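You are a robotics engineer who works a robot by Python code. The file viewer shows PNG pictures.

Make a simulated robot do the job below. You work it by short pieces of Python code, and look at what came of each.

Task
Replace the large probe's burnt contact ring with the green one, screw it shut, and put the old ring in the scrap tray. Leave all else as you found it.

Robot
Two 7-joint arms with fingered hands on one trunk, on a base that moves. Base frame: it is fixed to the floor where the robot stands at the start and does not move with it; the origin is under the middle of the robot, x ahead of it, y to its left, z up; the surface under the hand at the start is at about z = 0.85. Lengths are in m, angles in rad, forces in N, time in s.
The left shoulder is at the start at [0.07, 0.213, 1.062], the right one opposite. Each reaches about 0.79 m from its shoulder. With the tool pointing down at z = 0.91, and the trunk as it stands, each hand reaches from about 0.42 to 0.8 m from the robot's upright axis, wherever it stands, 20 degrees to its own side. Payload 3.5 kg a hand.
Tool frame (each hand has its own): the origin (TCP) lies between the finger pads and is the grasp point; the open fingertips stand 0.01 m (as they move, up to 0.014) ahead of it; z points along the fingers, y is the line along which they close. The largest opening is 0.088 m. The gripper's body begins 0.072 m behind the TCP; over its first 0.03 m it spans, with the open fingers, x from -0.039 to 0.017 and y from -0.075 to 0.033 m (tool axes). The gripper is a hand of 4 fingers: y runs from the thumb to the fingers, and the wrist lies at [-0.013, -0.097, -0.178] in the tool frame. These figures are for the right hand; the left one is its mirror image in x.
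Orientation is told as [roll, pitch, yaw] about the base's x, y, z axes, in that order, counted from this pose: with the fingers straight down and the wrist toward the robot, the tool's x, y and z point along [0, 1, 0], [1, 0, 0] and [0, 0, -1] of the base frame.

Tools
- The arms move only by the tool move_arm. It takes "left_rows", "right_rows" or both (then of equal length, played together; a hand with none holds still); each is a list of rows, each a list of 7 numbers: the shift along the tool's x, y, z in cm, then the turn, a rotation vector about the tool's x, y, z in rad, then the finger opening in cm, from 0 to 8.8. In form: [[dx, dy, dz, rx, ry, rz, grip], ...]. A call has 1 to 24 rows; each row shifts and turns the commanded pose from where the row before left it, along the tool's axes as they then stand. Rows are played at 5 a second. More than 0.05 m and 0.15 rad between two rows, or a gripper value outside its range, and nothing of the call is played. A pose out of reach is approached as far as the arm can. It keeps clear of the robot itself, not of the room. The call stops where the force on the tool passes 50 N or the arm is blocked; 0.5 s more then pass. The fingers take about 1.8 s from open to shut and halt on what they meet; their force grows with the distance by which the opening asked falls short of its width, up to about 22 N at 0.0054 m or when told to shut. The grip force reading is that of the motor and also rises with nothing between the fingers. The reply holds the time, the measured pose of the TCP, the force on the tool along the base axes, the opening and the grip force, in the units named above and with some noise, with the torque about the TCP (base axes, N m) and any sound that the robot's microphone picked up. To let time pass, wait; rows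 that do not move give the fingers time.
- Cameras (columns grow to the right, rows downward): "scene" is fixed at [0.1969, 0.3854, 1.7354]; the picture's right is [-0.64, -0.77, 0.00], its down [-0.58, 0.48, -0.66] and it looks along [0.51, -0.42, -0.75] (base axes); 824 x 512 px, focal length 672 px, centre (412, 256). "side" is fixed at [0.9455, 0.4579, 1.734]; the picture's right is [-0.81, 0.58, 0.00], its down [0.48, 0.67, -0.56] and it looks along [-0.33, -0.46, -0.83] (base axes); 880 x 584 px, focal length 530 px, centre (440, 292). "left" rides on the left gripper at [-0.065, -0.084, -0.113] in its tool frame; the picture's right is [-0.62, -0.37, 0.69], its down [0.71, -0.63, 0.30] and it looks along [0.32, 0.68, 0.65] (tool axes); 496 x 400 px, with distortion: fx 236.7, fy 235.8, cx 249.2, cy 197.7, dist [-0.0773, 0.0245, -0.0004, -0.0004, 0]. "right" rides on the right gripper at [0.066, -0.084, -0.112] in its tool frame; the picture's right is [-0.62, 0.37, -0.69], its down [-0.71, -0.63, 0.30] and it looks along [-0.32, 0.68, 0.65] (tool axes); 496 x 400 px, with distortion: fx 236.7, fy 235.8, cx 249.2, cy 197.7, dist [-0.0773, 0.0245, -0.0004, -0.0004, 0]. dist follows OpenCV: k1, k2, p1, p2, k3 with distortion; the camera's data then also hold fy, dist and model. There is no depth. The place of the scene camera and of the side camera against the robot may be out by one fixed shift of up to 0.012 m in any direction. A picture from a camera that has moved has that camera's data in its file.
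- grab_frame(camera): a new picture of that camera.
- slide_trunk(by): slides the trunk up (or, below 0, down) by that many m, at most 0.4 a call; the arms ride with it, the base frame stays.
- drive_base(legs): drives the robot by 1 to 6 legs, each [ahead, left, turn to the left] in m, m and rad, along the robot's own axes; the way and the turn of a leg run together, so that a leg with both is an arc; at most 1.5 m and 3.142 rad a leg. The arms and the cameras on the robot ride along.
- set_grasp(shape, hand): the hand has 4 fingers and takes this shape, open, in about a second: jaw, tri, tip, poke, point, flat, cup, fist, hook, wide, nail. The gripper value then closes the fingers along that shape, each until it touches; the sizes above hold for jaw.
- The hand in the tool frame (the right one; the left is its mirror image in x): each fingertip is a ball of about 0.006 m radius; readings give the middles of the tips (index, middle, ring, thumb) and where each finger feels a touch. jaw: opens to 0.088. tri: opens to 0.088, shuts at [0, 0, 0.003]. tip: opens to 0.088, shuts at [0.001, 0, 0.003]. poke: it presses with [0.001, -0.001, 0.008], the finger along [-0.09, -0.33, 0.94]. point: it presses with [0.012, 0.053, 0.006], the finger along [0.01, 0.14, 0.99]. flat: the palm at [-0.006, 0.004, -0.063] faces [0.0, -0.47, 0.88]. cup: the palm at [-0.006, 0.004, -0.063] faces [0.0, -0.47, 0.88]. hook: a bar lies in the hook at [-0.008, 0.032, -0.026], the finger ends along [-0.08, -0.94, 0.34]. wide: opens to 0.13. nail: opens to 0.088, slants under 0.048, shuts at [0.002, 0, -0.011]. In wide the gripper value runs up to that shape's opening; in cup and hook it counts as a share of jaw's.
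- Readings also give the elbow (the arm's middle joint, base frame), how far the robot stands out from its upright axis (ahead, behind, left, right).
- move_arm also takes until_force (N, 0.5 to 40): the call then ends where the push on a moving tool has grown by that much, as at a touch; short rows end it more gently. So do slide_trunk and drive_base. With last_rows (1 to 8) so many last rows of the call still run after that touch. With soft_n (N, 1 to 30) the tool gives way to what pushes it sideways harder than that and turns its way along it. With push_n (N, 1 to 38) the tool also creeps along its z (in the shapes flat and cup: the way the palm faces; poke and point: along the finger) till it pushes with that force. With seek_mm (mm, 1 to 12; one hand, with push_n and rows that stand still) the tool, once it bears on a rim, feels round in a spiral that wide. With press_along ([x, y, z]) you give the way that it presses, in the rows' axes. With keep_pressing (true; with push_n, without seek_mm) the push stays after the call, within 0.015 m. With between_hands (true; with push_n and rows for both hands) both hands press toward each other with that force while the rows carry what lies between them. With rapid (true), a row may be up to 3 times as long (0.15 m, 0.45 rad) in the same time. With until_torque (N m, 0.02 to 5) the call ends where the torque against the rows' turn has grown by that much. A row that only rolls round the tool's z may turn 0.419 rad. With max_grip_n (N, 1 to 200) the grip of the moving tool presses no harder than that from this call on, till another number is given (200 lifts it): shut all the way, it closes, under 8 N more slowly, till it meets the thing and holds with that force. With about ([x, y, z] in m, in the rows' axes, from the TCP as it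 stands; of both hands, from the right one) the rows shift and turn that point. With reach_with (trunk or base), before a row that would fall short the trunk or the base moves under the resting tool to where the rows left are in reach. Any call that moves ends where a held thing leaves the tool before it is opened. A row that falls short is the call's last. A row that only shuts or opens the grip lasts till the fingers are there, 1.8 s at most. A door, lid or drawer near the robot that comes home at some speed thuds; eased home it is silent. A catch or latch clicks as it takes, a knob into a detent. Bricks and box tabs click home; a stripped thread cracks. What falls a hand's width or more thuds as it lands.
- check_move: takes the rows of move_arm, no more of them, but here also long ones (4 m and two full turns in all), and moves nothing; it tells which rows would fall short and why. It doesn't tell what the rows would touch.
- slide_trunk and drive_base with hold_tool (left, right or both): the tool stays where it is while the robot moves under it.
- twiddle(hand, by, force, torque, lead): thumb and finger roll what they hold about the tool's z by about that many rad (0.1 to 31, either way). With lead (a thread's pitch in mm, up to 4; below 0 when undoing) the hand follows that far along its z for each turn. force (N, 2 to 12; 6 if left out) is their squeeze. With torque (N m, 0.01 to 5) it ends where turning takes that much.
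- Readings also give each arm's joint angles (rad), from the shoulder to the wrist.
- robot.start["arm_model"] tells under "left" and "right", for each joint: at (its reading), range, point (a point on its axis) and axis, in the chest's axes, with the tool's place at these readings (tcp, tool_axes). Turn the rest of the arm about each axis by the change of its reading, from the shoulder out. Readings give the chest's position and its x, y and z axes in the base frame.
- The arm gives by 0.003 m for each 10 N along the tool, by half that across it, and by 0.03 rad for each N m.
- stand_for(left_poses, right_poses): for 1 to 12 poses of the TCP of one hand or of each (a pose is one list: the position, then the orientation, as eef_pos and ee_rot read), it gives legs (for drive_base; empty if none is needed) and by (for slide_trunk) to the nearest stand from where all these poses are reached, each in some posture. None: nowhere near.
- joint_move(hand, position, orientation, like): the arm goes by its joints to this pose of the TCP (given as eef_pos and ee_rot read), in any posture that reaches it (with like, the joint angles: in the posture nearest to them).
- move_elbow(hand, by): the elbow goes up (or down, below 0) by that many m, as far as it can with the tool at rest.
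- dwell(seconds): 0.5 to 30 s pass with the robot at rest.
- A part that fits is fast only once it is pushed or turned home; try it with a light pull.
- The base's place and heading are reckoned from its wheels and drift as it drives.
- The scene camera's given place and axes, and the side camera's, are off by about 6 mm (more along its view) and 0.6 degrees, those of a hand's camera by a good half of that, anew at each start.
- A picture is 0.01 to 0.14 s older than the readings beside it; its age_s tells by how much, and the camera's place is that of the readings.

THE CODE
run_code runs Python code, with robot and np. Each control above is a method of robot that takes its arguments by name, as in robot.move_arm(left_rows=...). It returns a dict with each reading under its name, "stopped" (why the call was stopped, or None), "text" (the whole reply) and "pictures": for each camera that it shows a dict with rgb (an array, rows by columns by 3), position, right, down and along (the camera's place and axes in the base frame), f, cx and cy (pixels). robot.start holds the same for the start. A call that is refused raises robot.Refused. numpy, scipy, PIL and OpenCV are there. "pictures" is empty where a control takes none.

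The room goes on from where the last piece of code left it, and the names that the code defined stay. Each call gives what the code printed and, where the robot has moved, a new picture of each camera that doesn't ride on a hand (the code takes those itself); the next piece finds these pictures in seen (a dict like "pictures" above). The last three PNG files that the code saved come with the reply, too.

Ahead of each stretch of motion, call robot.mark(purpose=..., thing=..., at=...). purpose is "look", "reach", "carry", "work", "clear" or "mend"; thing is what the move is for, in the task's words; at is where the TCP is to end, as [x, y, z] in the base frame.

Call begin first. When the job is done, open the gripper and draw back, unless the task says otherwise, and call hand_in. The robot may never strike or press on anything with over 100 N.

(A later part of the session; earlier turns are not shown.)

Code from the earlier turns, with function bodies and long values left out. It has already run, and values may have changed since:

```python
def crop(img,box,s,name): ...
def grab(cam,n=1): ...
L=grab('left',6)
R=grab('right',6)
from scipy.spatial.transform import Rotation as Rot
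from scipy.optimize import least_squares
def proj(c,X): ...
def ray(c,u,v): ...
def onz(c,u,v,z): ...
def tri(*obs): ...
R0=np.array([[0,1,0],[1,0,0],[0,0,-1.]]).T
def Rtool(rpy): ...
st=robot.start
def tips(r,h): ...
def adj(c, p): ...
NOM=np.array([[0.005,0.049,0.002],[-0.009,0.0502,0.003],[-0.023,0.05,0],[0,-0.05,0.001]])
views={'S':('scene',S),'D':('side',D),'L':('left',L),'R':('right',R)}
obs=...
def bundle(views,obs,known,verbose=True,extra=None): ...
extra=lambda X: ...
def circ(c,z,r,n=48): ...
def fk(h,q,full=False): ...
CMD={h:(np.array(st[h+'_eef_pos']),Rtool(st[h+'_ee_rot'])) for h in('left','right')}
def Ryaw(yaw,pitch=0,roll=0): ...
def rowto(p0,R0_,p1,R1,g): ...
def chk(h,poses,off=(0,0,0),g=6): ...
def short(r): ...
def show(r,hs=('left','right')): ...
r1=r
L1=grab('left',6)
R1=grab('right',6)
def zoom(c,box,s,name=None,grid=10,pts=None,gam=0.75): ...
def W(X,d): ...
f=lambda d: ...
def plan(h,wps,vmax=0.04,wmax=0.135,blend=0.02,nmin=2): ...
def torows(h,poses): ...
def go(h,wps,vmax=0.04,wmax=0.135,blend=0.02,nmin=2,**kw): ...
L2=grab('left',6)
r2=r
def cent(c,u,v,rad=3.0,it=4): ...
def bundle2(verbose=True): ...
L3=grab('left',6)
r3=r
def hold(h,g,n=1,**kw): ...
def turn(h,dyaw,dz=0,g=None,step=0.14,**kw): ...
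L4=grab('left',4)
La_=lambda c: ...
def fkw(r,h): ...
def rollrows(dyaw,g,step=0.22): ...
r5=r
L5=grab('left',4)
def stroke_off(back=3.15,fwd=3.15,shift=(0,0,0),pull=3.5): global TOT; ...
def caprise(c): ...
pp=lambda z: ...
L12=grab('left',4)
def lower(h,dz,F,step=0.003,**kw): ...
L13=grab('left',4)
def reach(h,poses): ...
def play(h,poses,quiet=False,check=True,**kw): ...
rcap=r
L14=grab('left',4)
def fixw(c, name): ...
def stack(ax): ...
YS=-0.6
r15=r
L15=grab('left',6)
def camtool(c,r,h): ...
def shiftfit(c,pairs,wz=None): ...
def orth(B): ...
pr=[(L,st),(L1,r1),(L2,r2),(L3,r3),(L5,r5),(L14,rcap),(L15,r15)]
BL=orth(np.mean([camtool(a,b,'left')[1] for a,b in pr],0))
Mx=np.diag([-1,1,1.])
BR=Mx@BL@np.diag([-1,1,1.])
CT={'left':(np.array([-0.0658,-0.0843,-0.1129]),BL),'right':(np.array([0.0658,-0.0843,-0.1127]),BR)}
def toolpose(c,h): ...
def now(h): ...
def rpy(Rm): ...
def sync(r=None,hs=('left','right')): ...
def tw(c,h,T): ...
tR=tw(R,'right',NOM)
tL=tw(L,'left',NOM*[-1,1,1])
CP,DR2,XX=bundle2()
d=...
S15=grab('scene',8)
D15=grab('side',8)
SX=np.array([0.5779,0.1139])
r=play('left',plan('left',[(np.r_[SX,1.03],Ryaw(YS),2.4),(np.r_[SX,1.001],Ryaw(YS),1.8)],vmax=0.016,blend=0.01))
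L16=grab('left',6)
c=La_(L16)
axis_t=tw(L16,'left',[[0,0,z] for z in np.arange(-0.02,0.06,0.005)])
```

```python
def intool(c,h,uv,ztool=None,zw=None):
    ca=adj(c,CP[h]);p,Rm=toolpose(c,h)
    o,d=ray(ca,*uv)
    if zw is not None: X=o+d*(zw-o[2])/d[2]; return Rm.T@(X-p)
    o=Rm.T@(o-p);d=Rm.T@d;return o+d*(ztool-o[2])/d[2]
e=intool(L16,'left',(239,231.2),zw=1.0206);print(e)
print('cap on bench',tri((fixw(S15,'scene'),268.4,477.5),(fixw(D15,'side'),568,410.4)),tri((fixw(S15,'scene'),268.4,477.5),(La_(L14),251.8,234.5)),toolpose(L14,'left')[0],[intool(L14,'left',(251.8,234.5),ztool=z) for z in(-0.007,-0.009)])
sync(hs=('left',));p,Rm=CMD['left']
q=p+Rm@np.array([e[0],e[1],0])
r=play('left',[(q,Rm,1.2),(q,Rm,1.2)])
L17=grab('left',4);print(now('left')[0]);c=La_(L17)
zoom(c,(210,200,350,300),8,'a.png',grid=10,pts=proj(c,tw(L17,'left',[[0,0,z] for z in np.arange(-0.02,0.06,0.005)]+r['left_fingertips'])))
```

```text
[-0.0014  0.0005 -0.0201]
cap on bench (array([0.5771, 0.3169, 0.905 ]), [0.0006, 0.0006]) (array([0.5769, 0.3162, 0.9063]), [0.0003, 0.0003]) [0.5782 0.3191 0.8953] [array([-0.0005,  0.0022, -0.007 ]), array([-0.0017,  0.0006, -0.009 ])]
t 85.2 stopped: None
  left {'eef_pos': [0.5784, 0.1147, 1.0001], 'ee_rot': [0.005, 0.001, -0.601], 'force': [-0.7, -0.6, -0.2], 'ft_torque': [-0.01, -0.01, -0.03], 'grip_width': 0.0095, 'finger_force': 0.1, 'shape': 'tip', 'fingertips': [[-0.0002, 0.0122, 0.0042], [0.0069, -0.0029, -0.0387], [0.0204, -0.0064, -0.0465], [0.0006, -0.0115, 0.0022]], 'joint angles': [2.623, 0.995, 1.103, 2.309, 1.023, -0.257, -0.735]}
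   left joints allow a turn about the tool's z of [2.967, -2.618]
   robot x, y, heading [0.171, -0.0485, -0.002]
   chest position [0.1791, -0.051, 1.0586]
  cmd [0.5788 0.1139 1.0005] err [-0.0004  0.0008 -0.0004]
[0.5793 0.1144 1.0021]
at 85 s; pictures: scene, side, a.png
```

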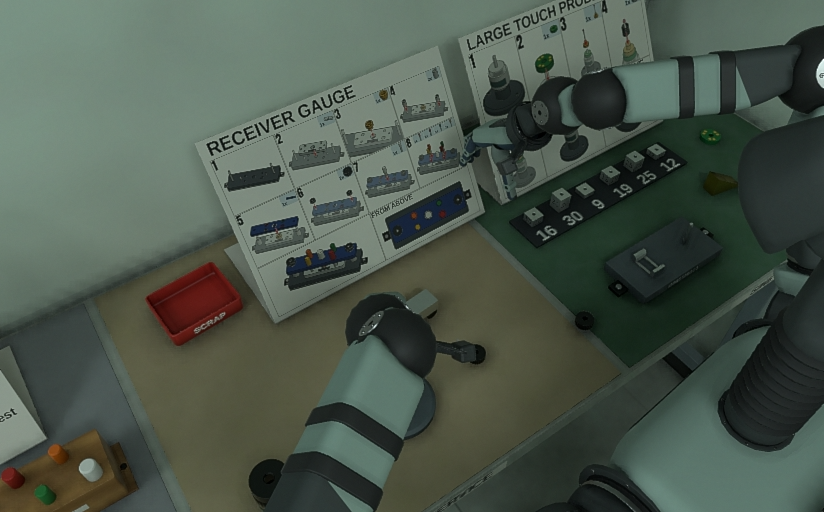

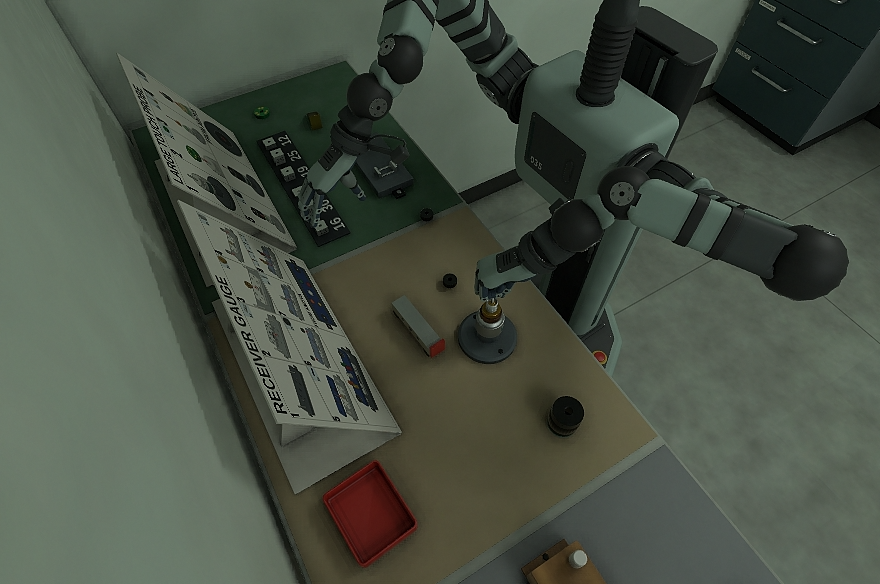

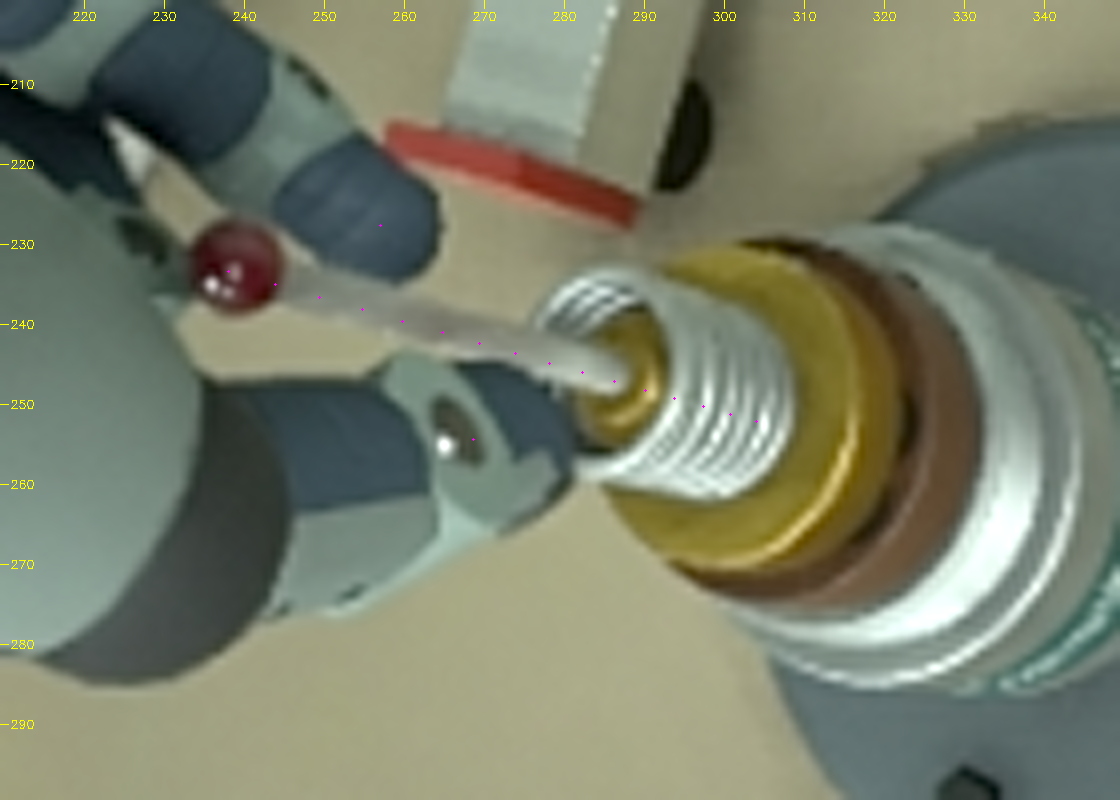

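```python
r=hold('left',0.0,1,max_grip_n=10)
L18=grab('left',4);c=La_(L18)
axp=lambda c,h,r:proj(adj(c,CP[h]),tw(c,h,[[0,0,z] for z in np.arange(-0.02,0.07,0.005)]+r[h+'_fingertips']))
zoom(c,(210,200,350,300),8,'a.png',grid=10,pts=axp(L18,'left',r))
```

```text
t 86.1 stopped: None
  left {'eef_pos': [0.5785, 0.1147, 1.0], 'ee_rot': [0.005, 0.001, -0.601], 'force': [0.1, 0.2, 0.3], 'mean force': [0.12, -0.05, -0.12], 'ft_torque': [-0.02, 0.01, -0.03], 'grip_width': 0.0, 'finger_force': 10.4, 'shape': 'tip', 'fingertips': [[-0.0021, 0.0067, 0.0028], [0.0071, -0.0033, -0.0427], [0.0209, -0.0057, -0.0476], [0.0004, -0.0057, 0.0021]], 'touch': [[-0.0009, 0.003, 0.0021], None, None, [-0.0009, -0.001, 0.0028]], 'joint angles': [2.623, 0.995, 1.103, 2.309, 1.023, -0.255, -0.735]}
   left joints allow a turn about the tool's z of [2.967, -2.618]
   robot x, y, heading [0.171, -0.0485, -0.002]
   chest position [0.1792, -0.051, 1.0585]
  cmd [0.5788 0.1139 1.0005] err [-0.0003  0.0008 -0.0005]
at 86 s; pictures: scene, side, a.png
```

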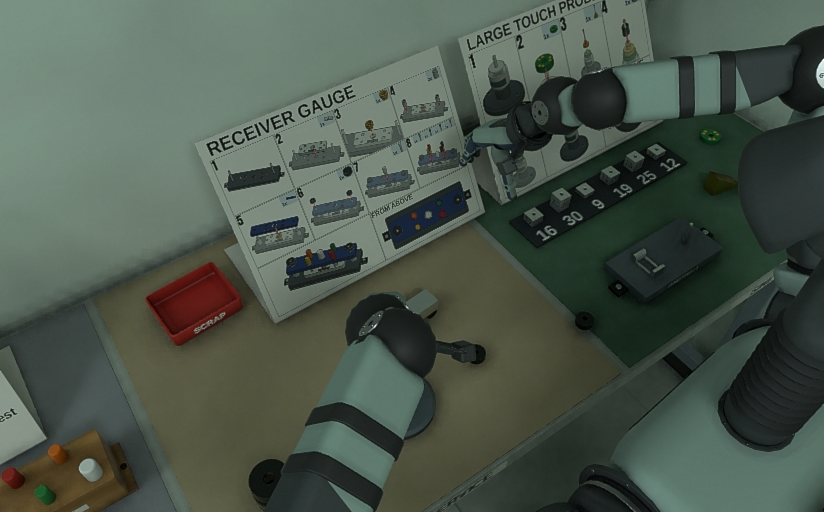

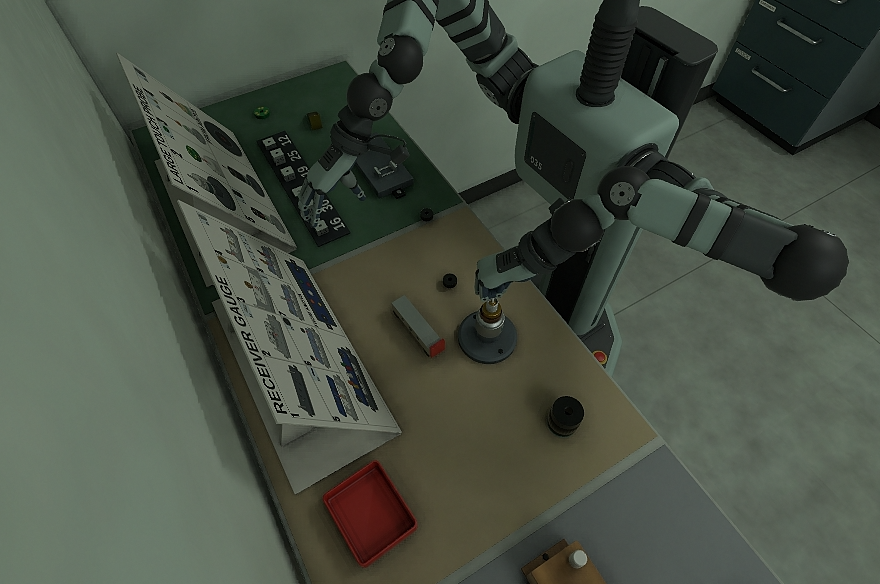

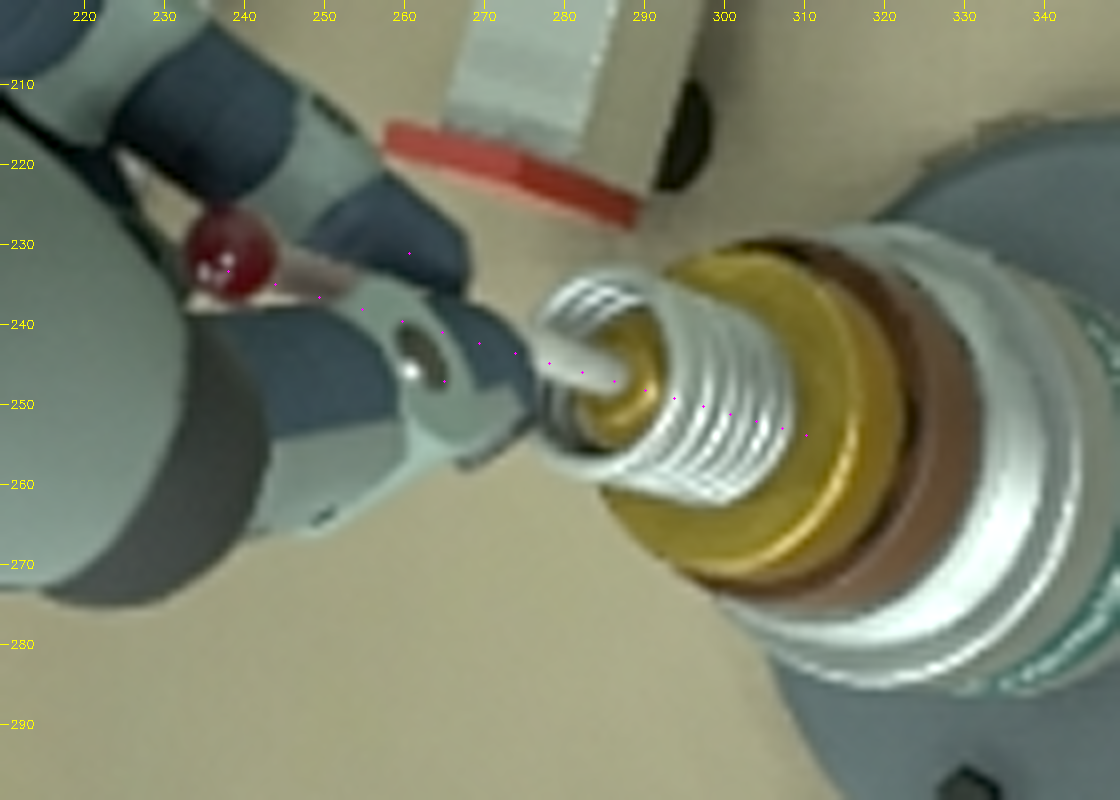

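```python
CARSPOT=np.array([0.645,0.245])
robot.mark(purpose='carry',thing='stylus carrier with its spring',at=[CARSPOT[0],CARSPOT[1],0.908])
p,Rm=CMD['left'];CARPOSE=(p.copy(),Rm.copy());CARNOW=now('left')
r=play('left',plan('left',[(p+[0,0,0.042],Rm,0.0)],vmax=0.008));r19=r
L19=grab('left',6);c=La_(L19);S19=grab('scene',6);D19=grab('side',6)
zoom(c,(220,200,400,320),6,'a.png',grid=10,pts=axp(L19,'left',r))
zoom(D19,(465,255,525,345),11,'b.png')
```

```text
t 88.0 stopped: None
  left {'eef_pos': [0.5805, 0.114, 1.043], 'ee_rot': [0.005, 0.003, -0.601], 'force': [-0.7, -0.5, -1.1], 'ft_torque': [0.0, 0.01, -0.04], 'grip_width': 0.0, 'finger_force': 10.6, 'shape': 'tip', 'fingertips': [[-0.0006, 0.007, 0.003], [0.007, -0.0023, -0.0489], [0.0213, -0.004, -0.0547], [0.0004, -0.0057, 0.0021]], 'touch': [[-0.0011, 0.0024, 0.0029], None, None, [-0.0013, -0.0018, 0.0027]], 'joint angles': [2.674, 0.958, 1.169, 2.213, 1.087, -0.38, -0.75]}
   left joints allow a turn about the tool's z of [3.142, -2.443]
   robot x, y, heading [0.171, -0.0485, -0.002]
   chest position [0.1791, -0.0511, 1.0585]
  cmd [0.5788 0.1139 1.0425] err [0.0017 0.0001 0.0005]
at 88 s; pictures: scene, side, a.png, b.png
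```

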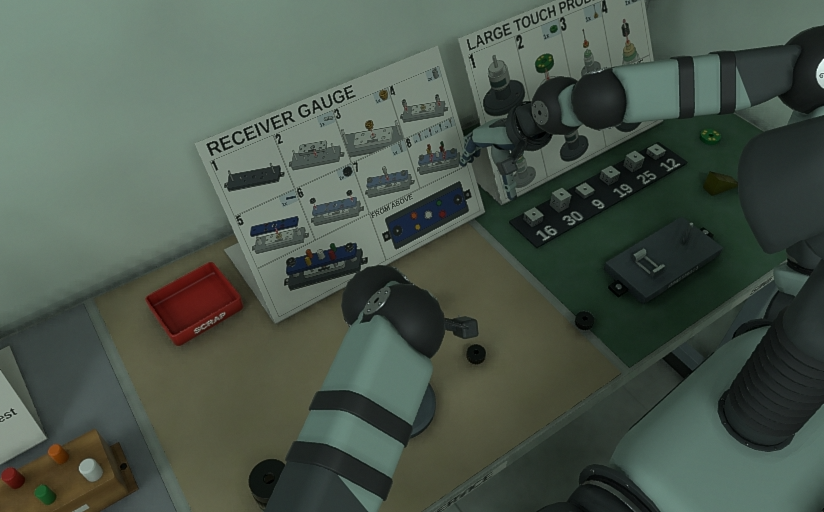

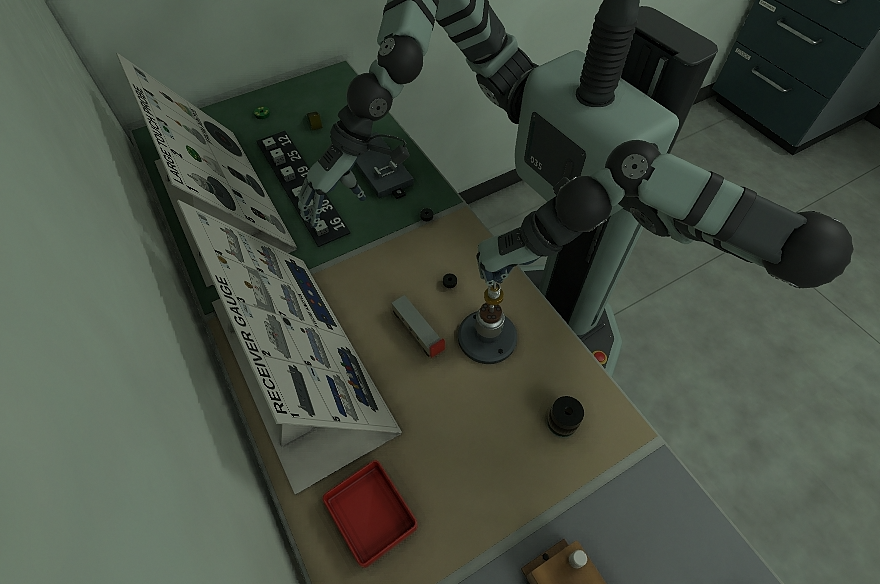

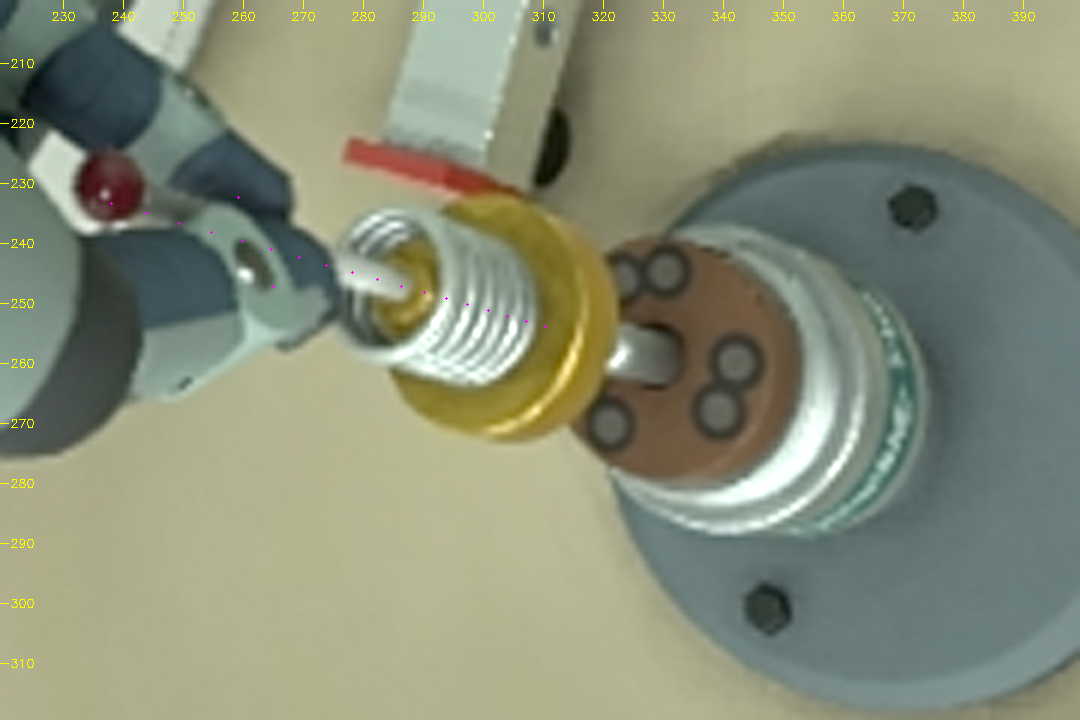

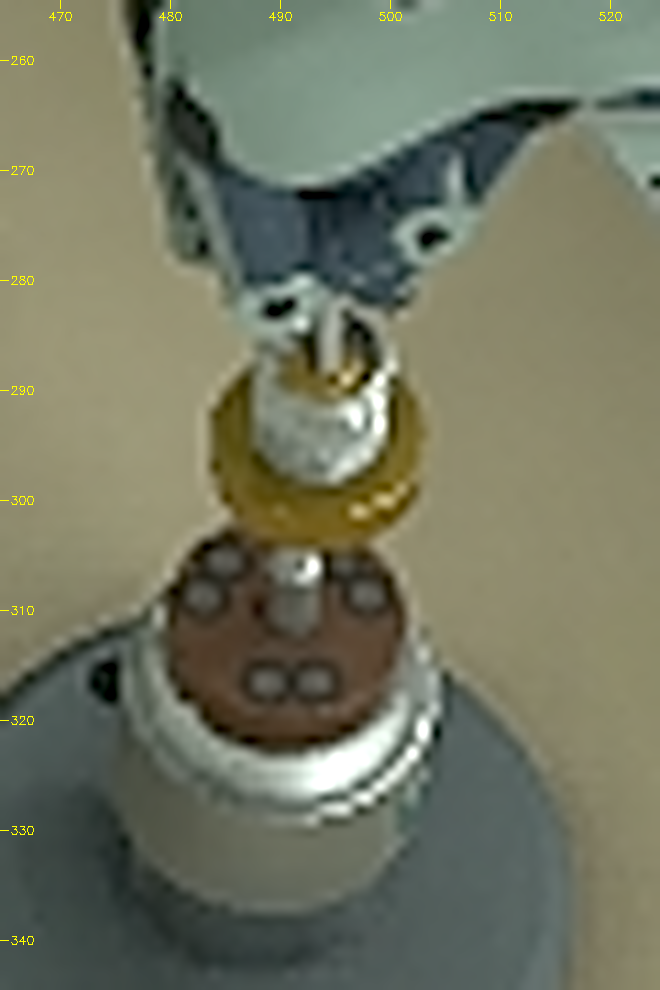

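```python
p,Rm=CMD['left']
ps=plan('left',[(np.r_[0.60,0.165,1.04],Rm,0.0),(np.r_[CARSPOT,0.97],Rm,0.0),(np.r_[CARSPOT,0.916],Rm,0.0)],vmax=0.022,blend=0.04)
r=play('left',ps)
L20a=grab('left',3)
r=lower('left',0.014,1.5,step=0.002);r20=r
L20=grab('left',6);print(now('left')[0],rpy(now('left')[1]))
zoom(L20a,(220,200,360,300),7,'a.png',grid=10,pts=axp(L20a,'left',r))
zoom(L20,(220,200,360,300),7,'b.png',grid=10,pts=axp(L20,'left',r))
```

```text
t 90.7 stopped: None
  left {'eef_pos': [0.6457, 0.2475, 0.9145], 'ee_rot': [-0.002, 0.0, -0.598], 'force': [0.0, 0.2, -0.4], 'ft_torque': [-0.03, 0.01, 0.02], 'grip_width': 0.0, 'finger_force': 9.8, 'shape': 'tip', 'fingertips': [[-0.0006, 0.007, 0.003], [0.007, -0.0023, -0.0489], [0.0213, -0.004, -0.0547], [0.0004, -0.0057, 0.0021]], 'touch': [[-0.0011, 0.0031, 0.0033], None, None, [-0.001, -0.0004, 0.0035]], 'joint angles': [2.466, 1.257, 0.855, 1.991, 0.948, -0.202, -1.367]}
   left joints allow a turn about the tool's z of [3.142, -4.538]
   robot x, y, heading [0.171, -0.0485, -0.002]
   chest position [0.1789, -0.0508, 1.0579]
  cmd [0.645 0.245 0.916] err [ 0.0007  0.0025 -0.0015]
t 92.6 stopped: stopped in row 7 (left hand): the force on the tool changed by as much as was asked; the commanded pose now lies on the row's line, as far along as the tool got
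  left {'eef_pos': [0.6459, 0.2465, 0.9051], 'ee_rot': [-0.002, 0.002, -0.598], 'force': [0.2, 1.0, 0.7], 'ft_torque': [0.02, -0.02, 0.0], 'grip_width': 0.0007, 'finger_force': 9.6, 'shape': 'tip', 'fingertips': [[-0.0006, 0.007, 0.003], [0.007, -0.0023, -0.0489], [0.0211, -0.0033, -0.0551], [-0.0017, -0.0054, 0.0029]], 'touch': [[-0.0007, 0.0038, 0.0031], None, None, [-0.002, -0.0004, 0.002]], 'joint angles': [2.445, 1.262, 0.841, 1.998, 0.923, -0.182, -1.372]}
   left joints allow a turn about the tool's z of [3.142, -4.538]
   robot x, y, heading [0.171, -0.0485, -0.002]
   chest position [0.1788, -0.051, 1.0579]
   stopped in row 7 (left hand) the force on the tool changed by as much as was asked; the commanded pose now lies on the row's line, as far along as the tool got
  cmd [0.6438 0.2458 0.9038] err [0.0021 0.0007 0.0013]
[0.6438 0.2458 0.9038] [-0.0003  0.0013 -0.5975]
at 93 s; pictures: scene, side, a.png, b.png
```

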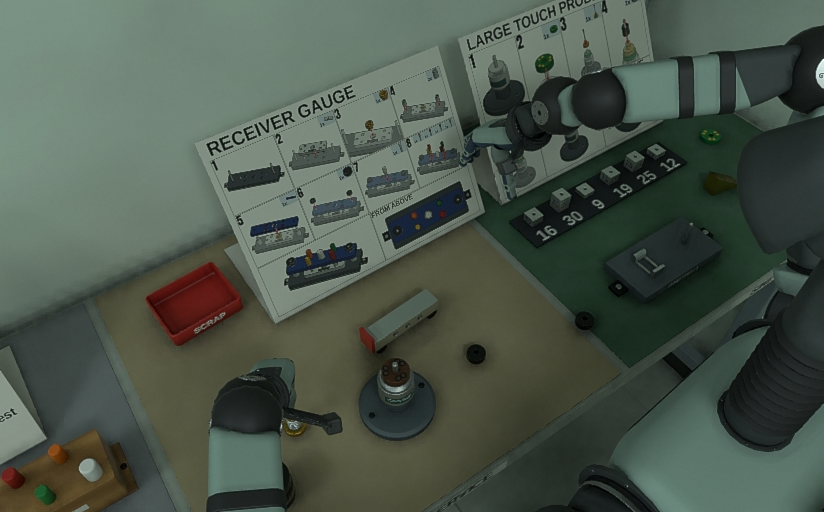

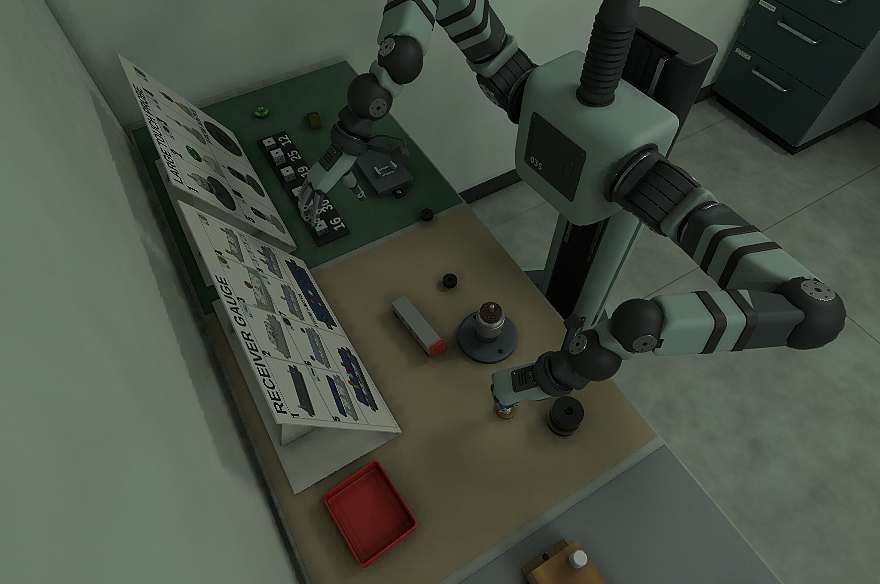

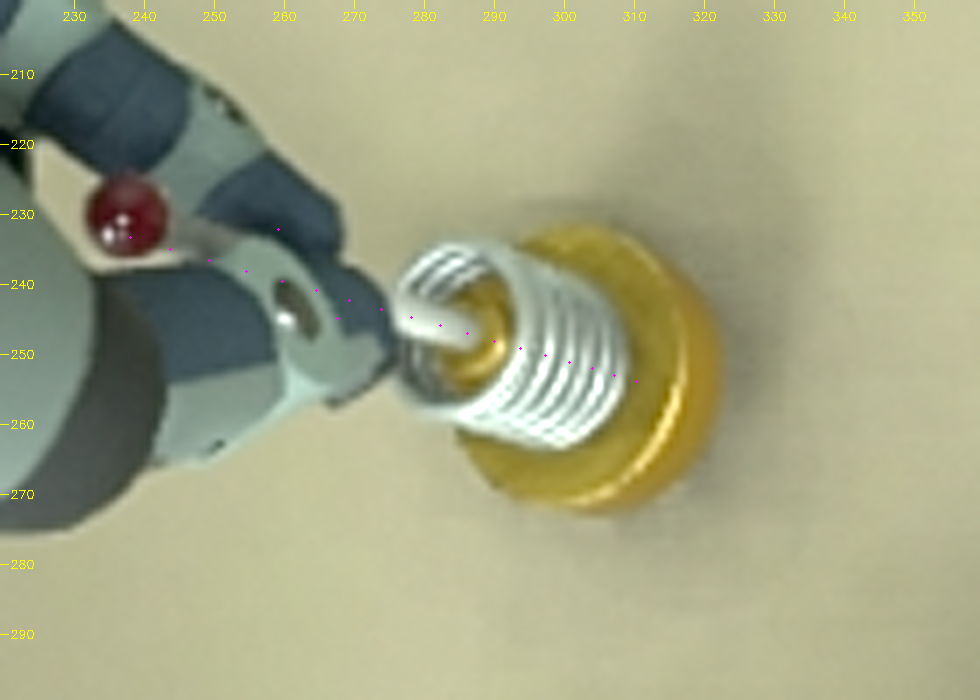

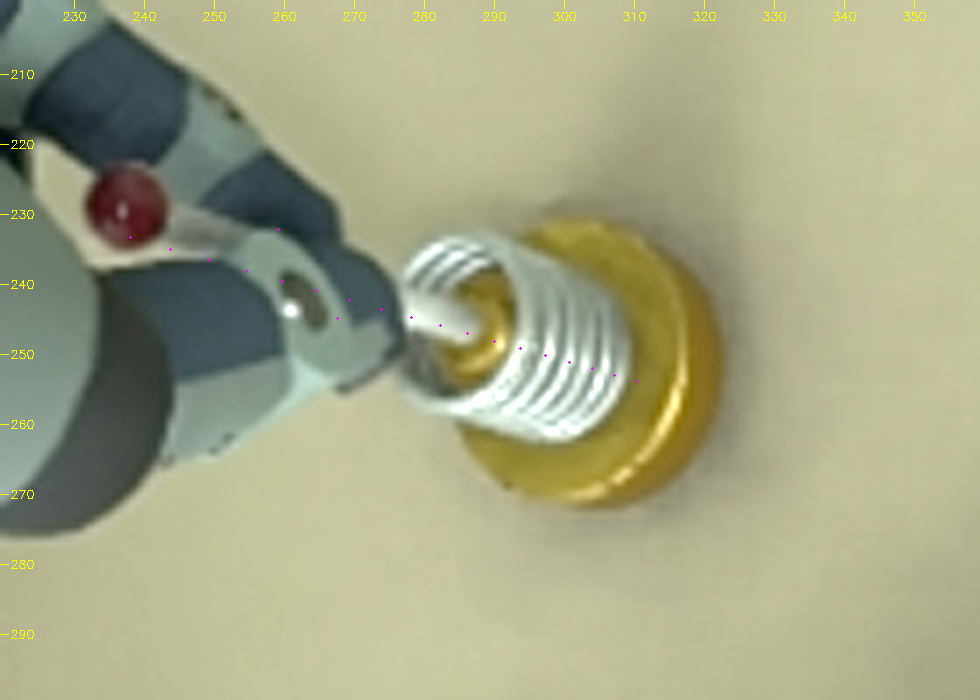

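```python
S20=grab('scene',12);D20=grab('side',12)
CARB=(CMD['left'][0].copy(),CMD['left'][1].copy())
robot.mark(purpose='clear',thing='stylus carrier with its spring',at=[CARSPOT[0],CARSPOT[1],0.95])
r=hold('left',2.0,1,quiet=True)
L21=grab('left',4)
robot.mark(purpose='reach',thing='burnt contact ring',at=[0.578,0.114,0.943])
p,Rm=CMD['left']
ps=plan('left',[(p+[0,0,0.06],Ryaw(YS),2.6),(np.r_[0.60,0.16,0.995],Ryaw(YS),5.0),(np.r_[SX,0.98],Ryaw(YS),5.2)],vmax=0.028,blend=0.025)
r=play('left',ps);r22=r
L22=grab('left',6);print(now('left')[0],rpy(now('left')[1]))
zoom(L22,(240,200,380,310),8,'a.png',grid=10,pts=axp(L22,'left',r))
zoom(S20,(370,345,420,410),15,'b.png',grid=5)
zoom(D20,(465,295,515,345),18,'c.png',grid=5)
```

```text
t 96.6 stopped: None
  left {'eef_pos': [0.5774, 0.113, 0.981], 'ee_rot': [-0.001, 0.002, -0.598], 'force': [-0.3, -0.3, 0.1], 'ft_torque': [-0.01, -0.01, 0.0], 'grip_width': 0.05, 'finger_force': 0.0, 'shape': 'tip', 'fingertips': [[0.0004, 0.0303, 0.0032], [0.0076, -0.0026, -0.0404], [0.0208, -0.0064, -0.0479], [0.0015, -0.032, 0.0031]], 'joint angles': [2.621, 0.993, 1.037, 2.349, 0.97, -0.192, -0.717]}
   left joints allow a turn about the tool's z of [2.967, -2.793]
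   robot x, y, heading [0.171, -0.0485, -0.002]
   chest position [0.1784, -0.05, 1.0584]
  cmd [0.5779 0.1139 0.98  ] err [-0.0005 -0.0009  0.001 ]
[0.5782 0.1125 0.9807] [ 0.0001  0.0002 -0.5971]
at 97 s; pictures: scene, side, a.png, b.png, c.png
```

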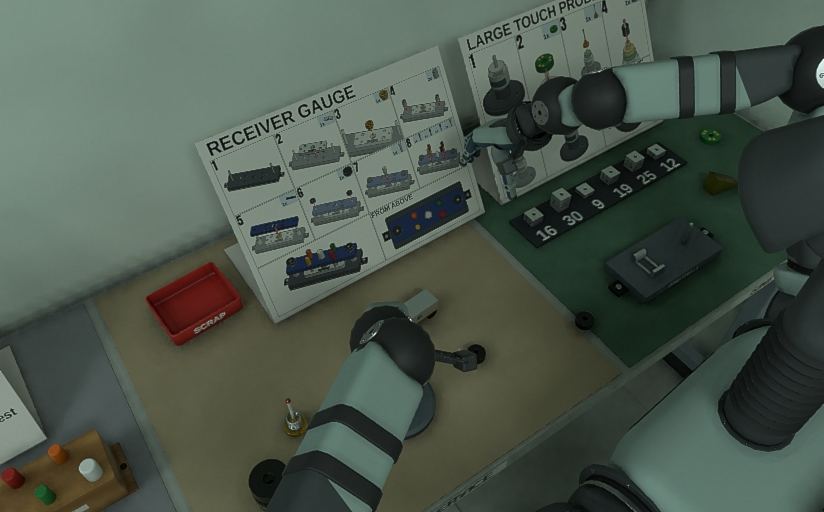

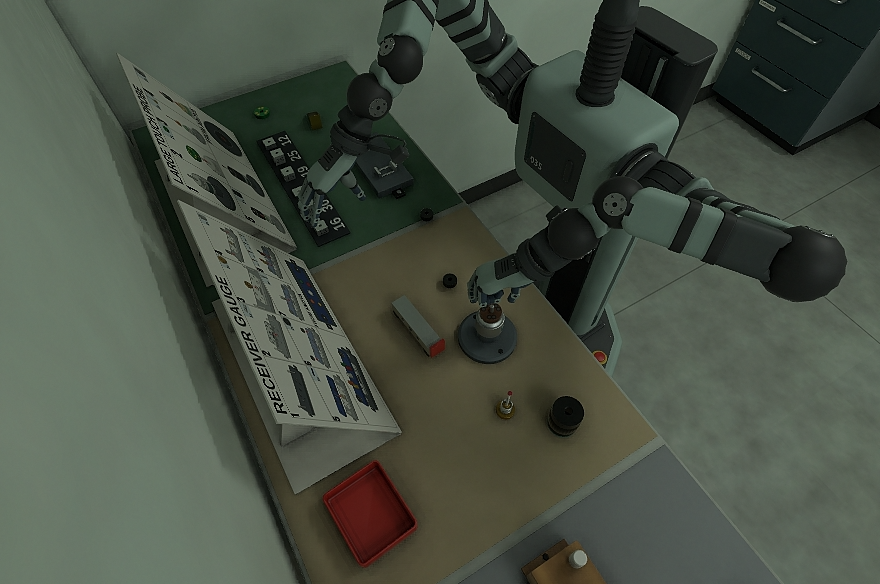

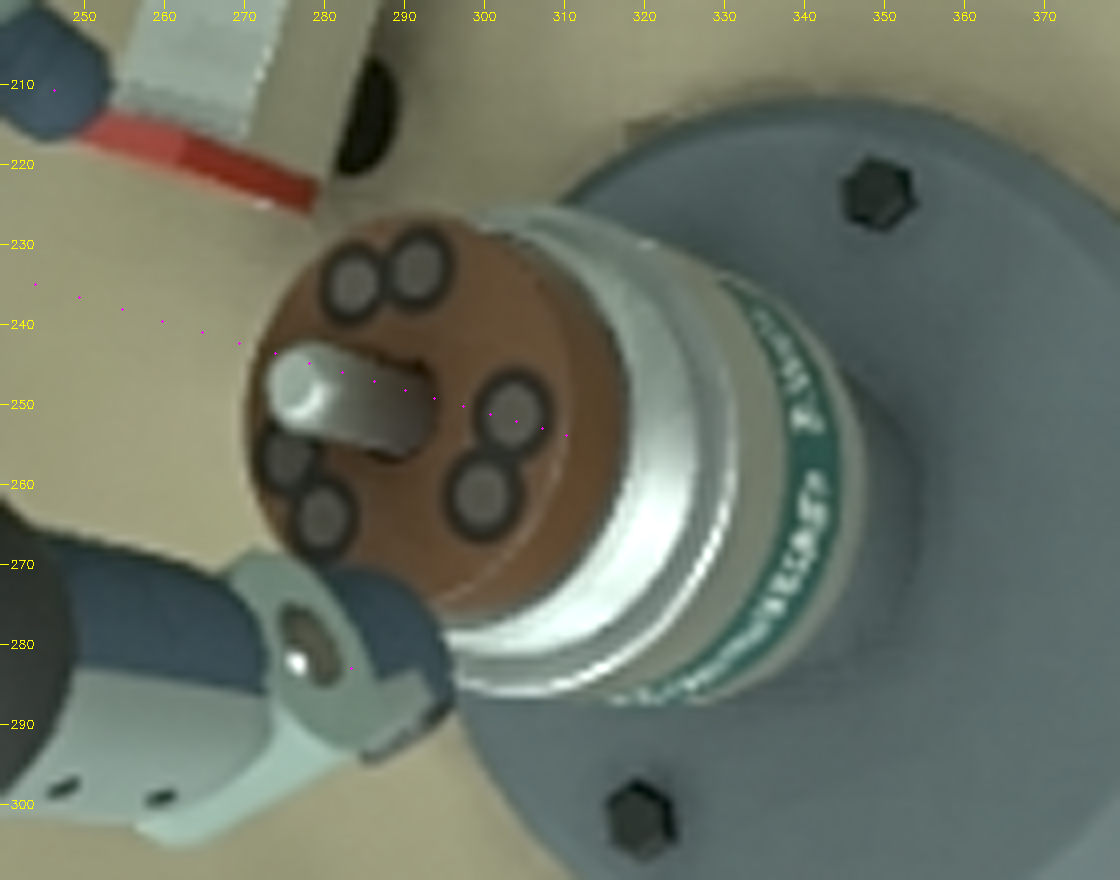

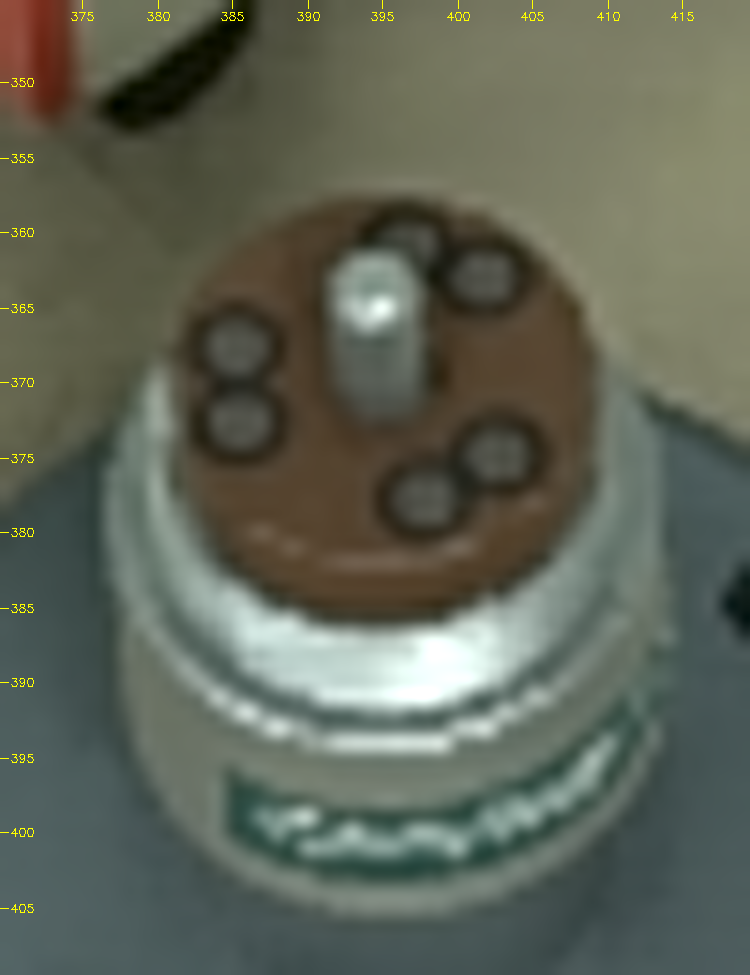

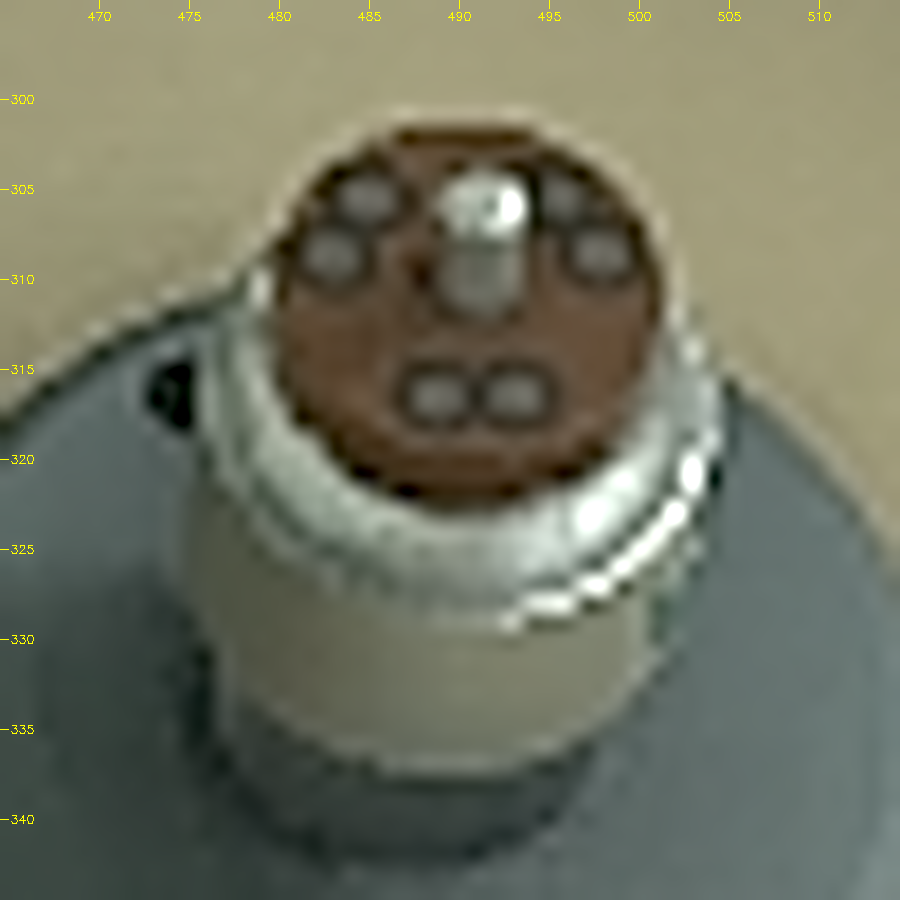

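```python
views.update({'L19':('left',L19),'L22':('left',L22),'L14':('left',L14)})
obs['dA']={'L22':(283.5,235),'S':(396.6,360.7),'D':(483,308.7)}
obs['dB']={'L22':(291.6,232.7),'L19':(330.3,244.6),'S':(401.7,362.8),'D':(485,305.4)}
obs['dC']={'L22':(303.7,251.2),'L19':(342.2,259.8),'S':(402.7,374.8)}
obs['dD']={'L22':(299.8,261.4),'L19':(339.2,268),'S':(397.8,377.7),'D':(498,308.5)}
obs['dE']={'L22':(280,264.1),'L19':(321.2,270.3),'S':(385.5,372.6),'D':(493.1,316.5)}
obs['dF']={'L22':(275.5,256.5),'S':(385.3,367.6),'D':(488.8,316.5)}
obs['post']={'L22':(276.7,247.8),'S':(394.5,364),'D':(491.3,305.8)}
obs['bolt1'].update({'L22':(349.3,223.7),'L19':(371.5,234.2)});obs['bolt2'].update({'L22':(319.7,301.8),'L19':(347.4,300.9)})
obs['capB']={'S':(268.4,477.5),'D':(568,410.4),'L14':(251.8,234.5)}
CP,DR2,XX=bundle2()
for q in CP: print(q,CP[q])
for q in ['ball','captop','post','dA','dB','dC','dD','dE','dF','bolt1','bolt2','green','capB','trayA','trayB','trayC']: print(q,XX[q])
RC=np.mean([XX['d'+q] for q in 'ABCDEF'],0);print('ring centre',RC)
c=La_(L22)
d=shiftfit(c,[(XX[q],obs[q]['L22']) for q in obs if 'L22' in obs[q]]);print(d)
p,Rm=toolpose(L22,'left');print('ring in tool',Rm.T@(RC+d-p),'post',Rm.T@(XX['post']+d-p))
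zoom(c,(240,200,380,310),8,'a.png',grid=10,pts=proj(c,np.vstack([circ(RC+d,RC[2]+d[2],0.018),circ(RC+d,RC[2]+d[2]-0.010,0.018),circ(RC+d,RC[2]+d[2],0.0045,16),circ(XX['post']+d,XX['post'][2]+d[2],0.004,16)])))
```

```text
cardBL L [ 0.968  -0.3025]
sd ball [0.0004 0.0004 0.0009] sd left [0.0006 0.0005 0.0007 0.002  0.0021 0.002 ] sd right [0.0008 0.0008 0.001  0.0037 0.0033 0.0026]
scene [-0.0007  0.0097  0.0188 -0.0102 -0.0131  0.003 ]
side [ 0.0064 -0.0002  0.0165 -0.0033  0.0024 -0.0015]
left [-0.0014  0.0006 -0.003   0.0011  0.0037 -0.0043]
right [ 0.0022 -0.0004  0.0103 -0.0044 -0.0014 -0.003 ]
ball [0.5784 0.1142 1.0206]
captop [0.5785 0.1142 0.9797]
post [0.5783 0.1146 0.9607]
dA [0.5872 0.1041 0.9463]
dB [0.5804 0.1007 0.9463]
dC [0.5654 0.1111 0.9462]
dD [0.566  0.1189 0.9464]
dE [0.5826 0.1264 0.9457]
dF [0.5887 0.1222 0.946 ]
bolt1 [0.5744 0.0728 0.8667]
bolt2 [0.5817 0.1558 0.8666]
green [ 0.641  -0.7238  0.8621]
capB [0.5775 0.3166 0.9057]
trayA [0.9628 0.1967 0.8791]
trayB [0.9619 0.3106 0.8794]
trayC [0.8698 0.31   0.8793]
ring centre [0.5784 0.1139 0.9461]
res [-0.0368 -0.0189 -0.043   0.2614 -0.0101 -0.0489 -0.0502  0.1285 -0.0231
  0.0235 -0.0376 -0.0533 -0.0149 -0.0059  0.0386 -0.1368  0.1466 -0.0932]
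[ 0.0006  0.0002 -0.0004]
ring in tool [ 0.0017 -0.0002  0.0349] post [ 0.0022 -0.0007  0.0203]
at 97 s; pictures: a.png
```

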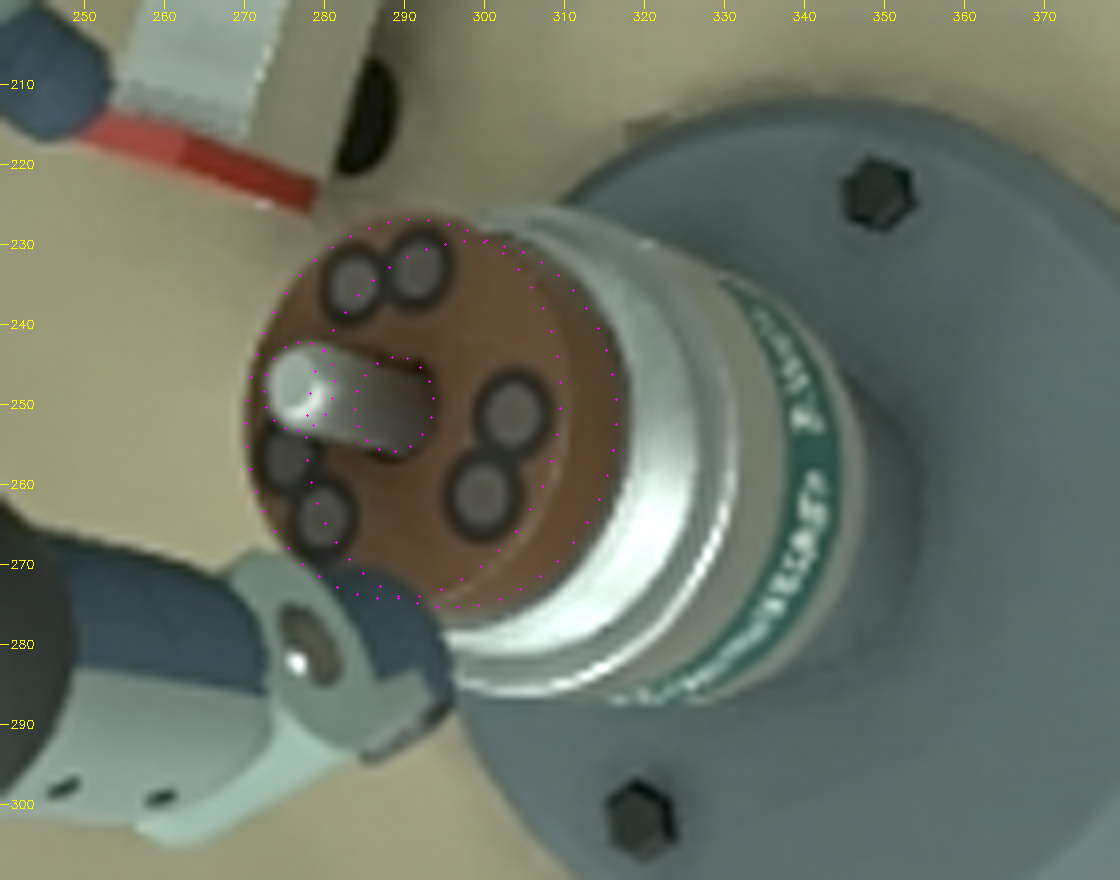

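```python
r=play('left',plan('left',[(np.r_[0.5786,0.1143,0.9445],Ryaw(YS),4.7)],vmax=0.016));r23=r
L23=grab('left',6);print(now('left')[0],rpy(now('left')[1]))
c=La_(L23)
zoom(L23,(210,190,340,300),8,'a.png',grid=10,pts=np.vstack([axp(L23,'left',r),proj(c,[XX['d'+q] for q in 'ABCDEF'])]))
print(proj(c,[XX['d'+q] for q in 'ABCDEF']))
```

```text
t 97.7 stopped: None
  left {'eef_pos': [0.5807, 0.1148, 0.9449], 'ee_rot': [-0.002, 0.002, -0.598], 'force': [0.6, 0.2, -0.4], 'ft_torque': [0.0, 0.02, 0.0], 'grip_width': 0.0461, 'finger_force': 0.1, 'shape': 'tip', 'fingertips': [[0.0, 0.0289, 0.0022], [0.0076, -0.0026, -0.0404], [0.0208, -0.0064, -0.0479], [-0.0003, -0.0284, 0.0023]], 'joint angles': [2.525, 1.016, 1.016, 2.386, 0.944, -0.075, -0.745]}
   left joints allow a turn about the tool's z of [2.967, -4.189]
   robot x, y, heading [0.171, -0.0485, -0.002]
   chest position [0.1792, -0.0504, 1.0566]
  cmd [0.5786 0.1143 0.9445] err [0.0021 0.0005 0.0004]
[0.5793 0.1143 0.9458] [ 0.0001  0.0014 -0.5979]
[[255.8757 222.4783]
 [264.4085 219.6669]
 [276.5153 240.1959]
 [271.8551 252.0298]
 [250.9874 255.8386]
 [246.6563 247.1306]]
at 98 s; pictures: scene, side, a.png
```

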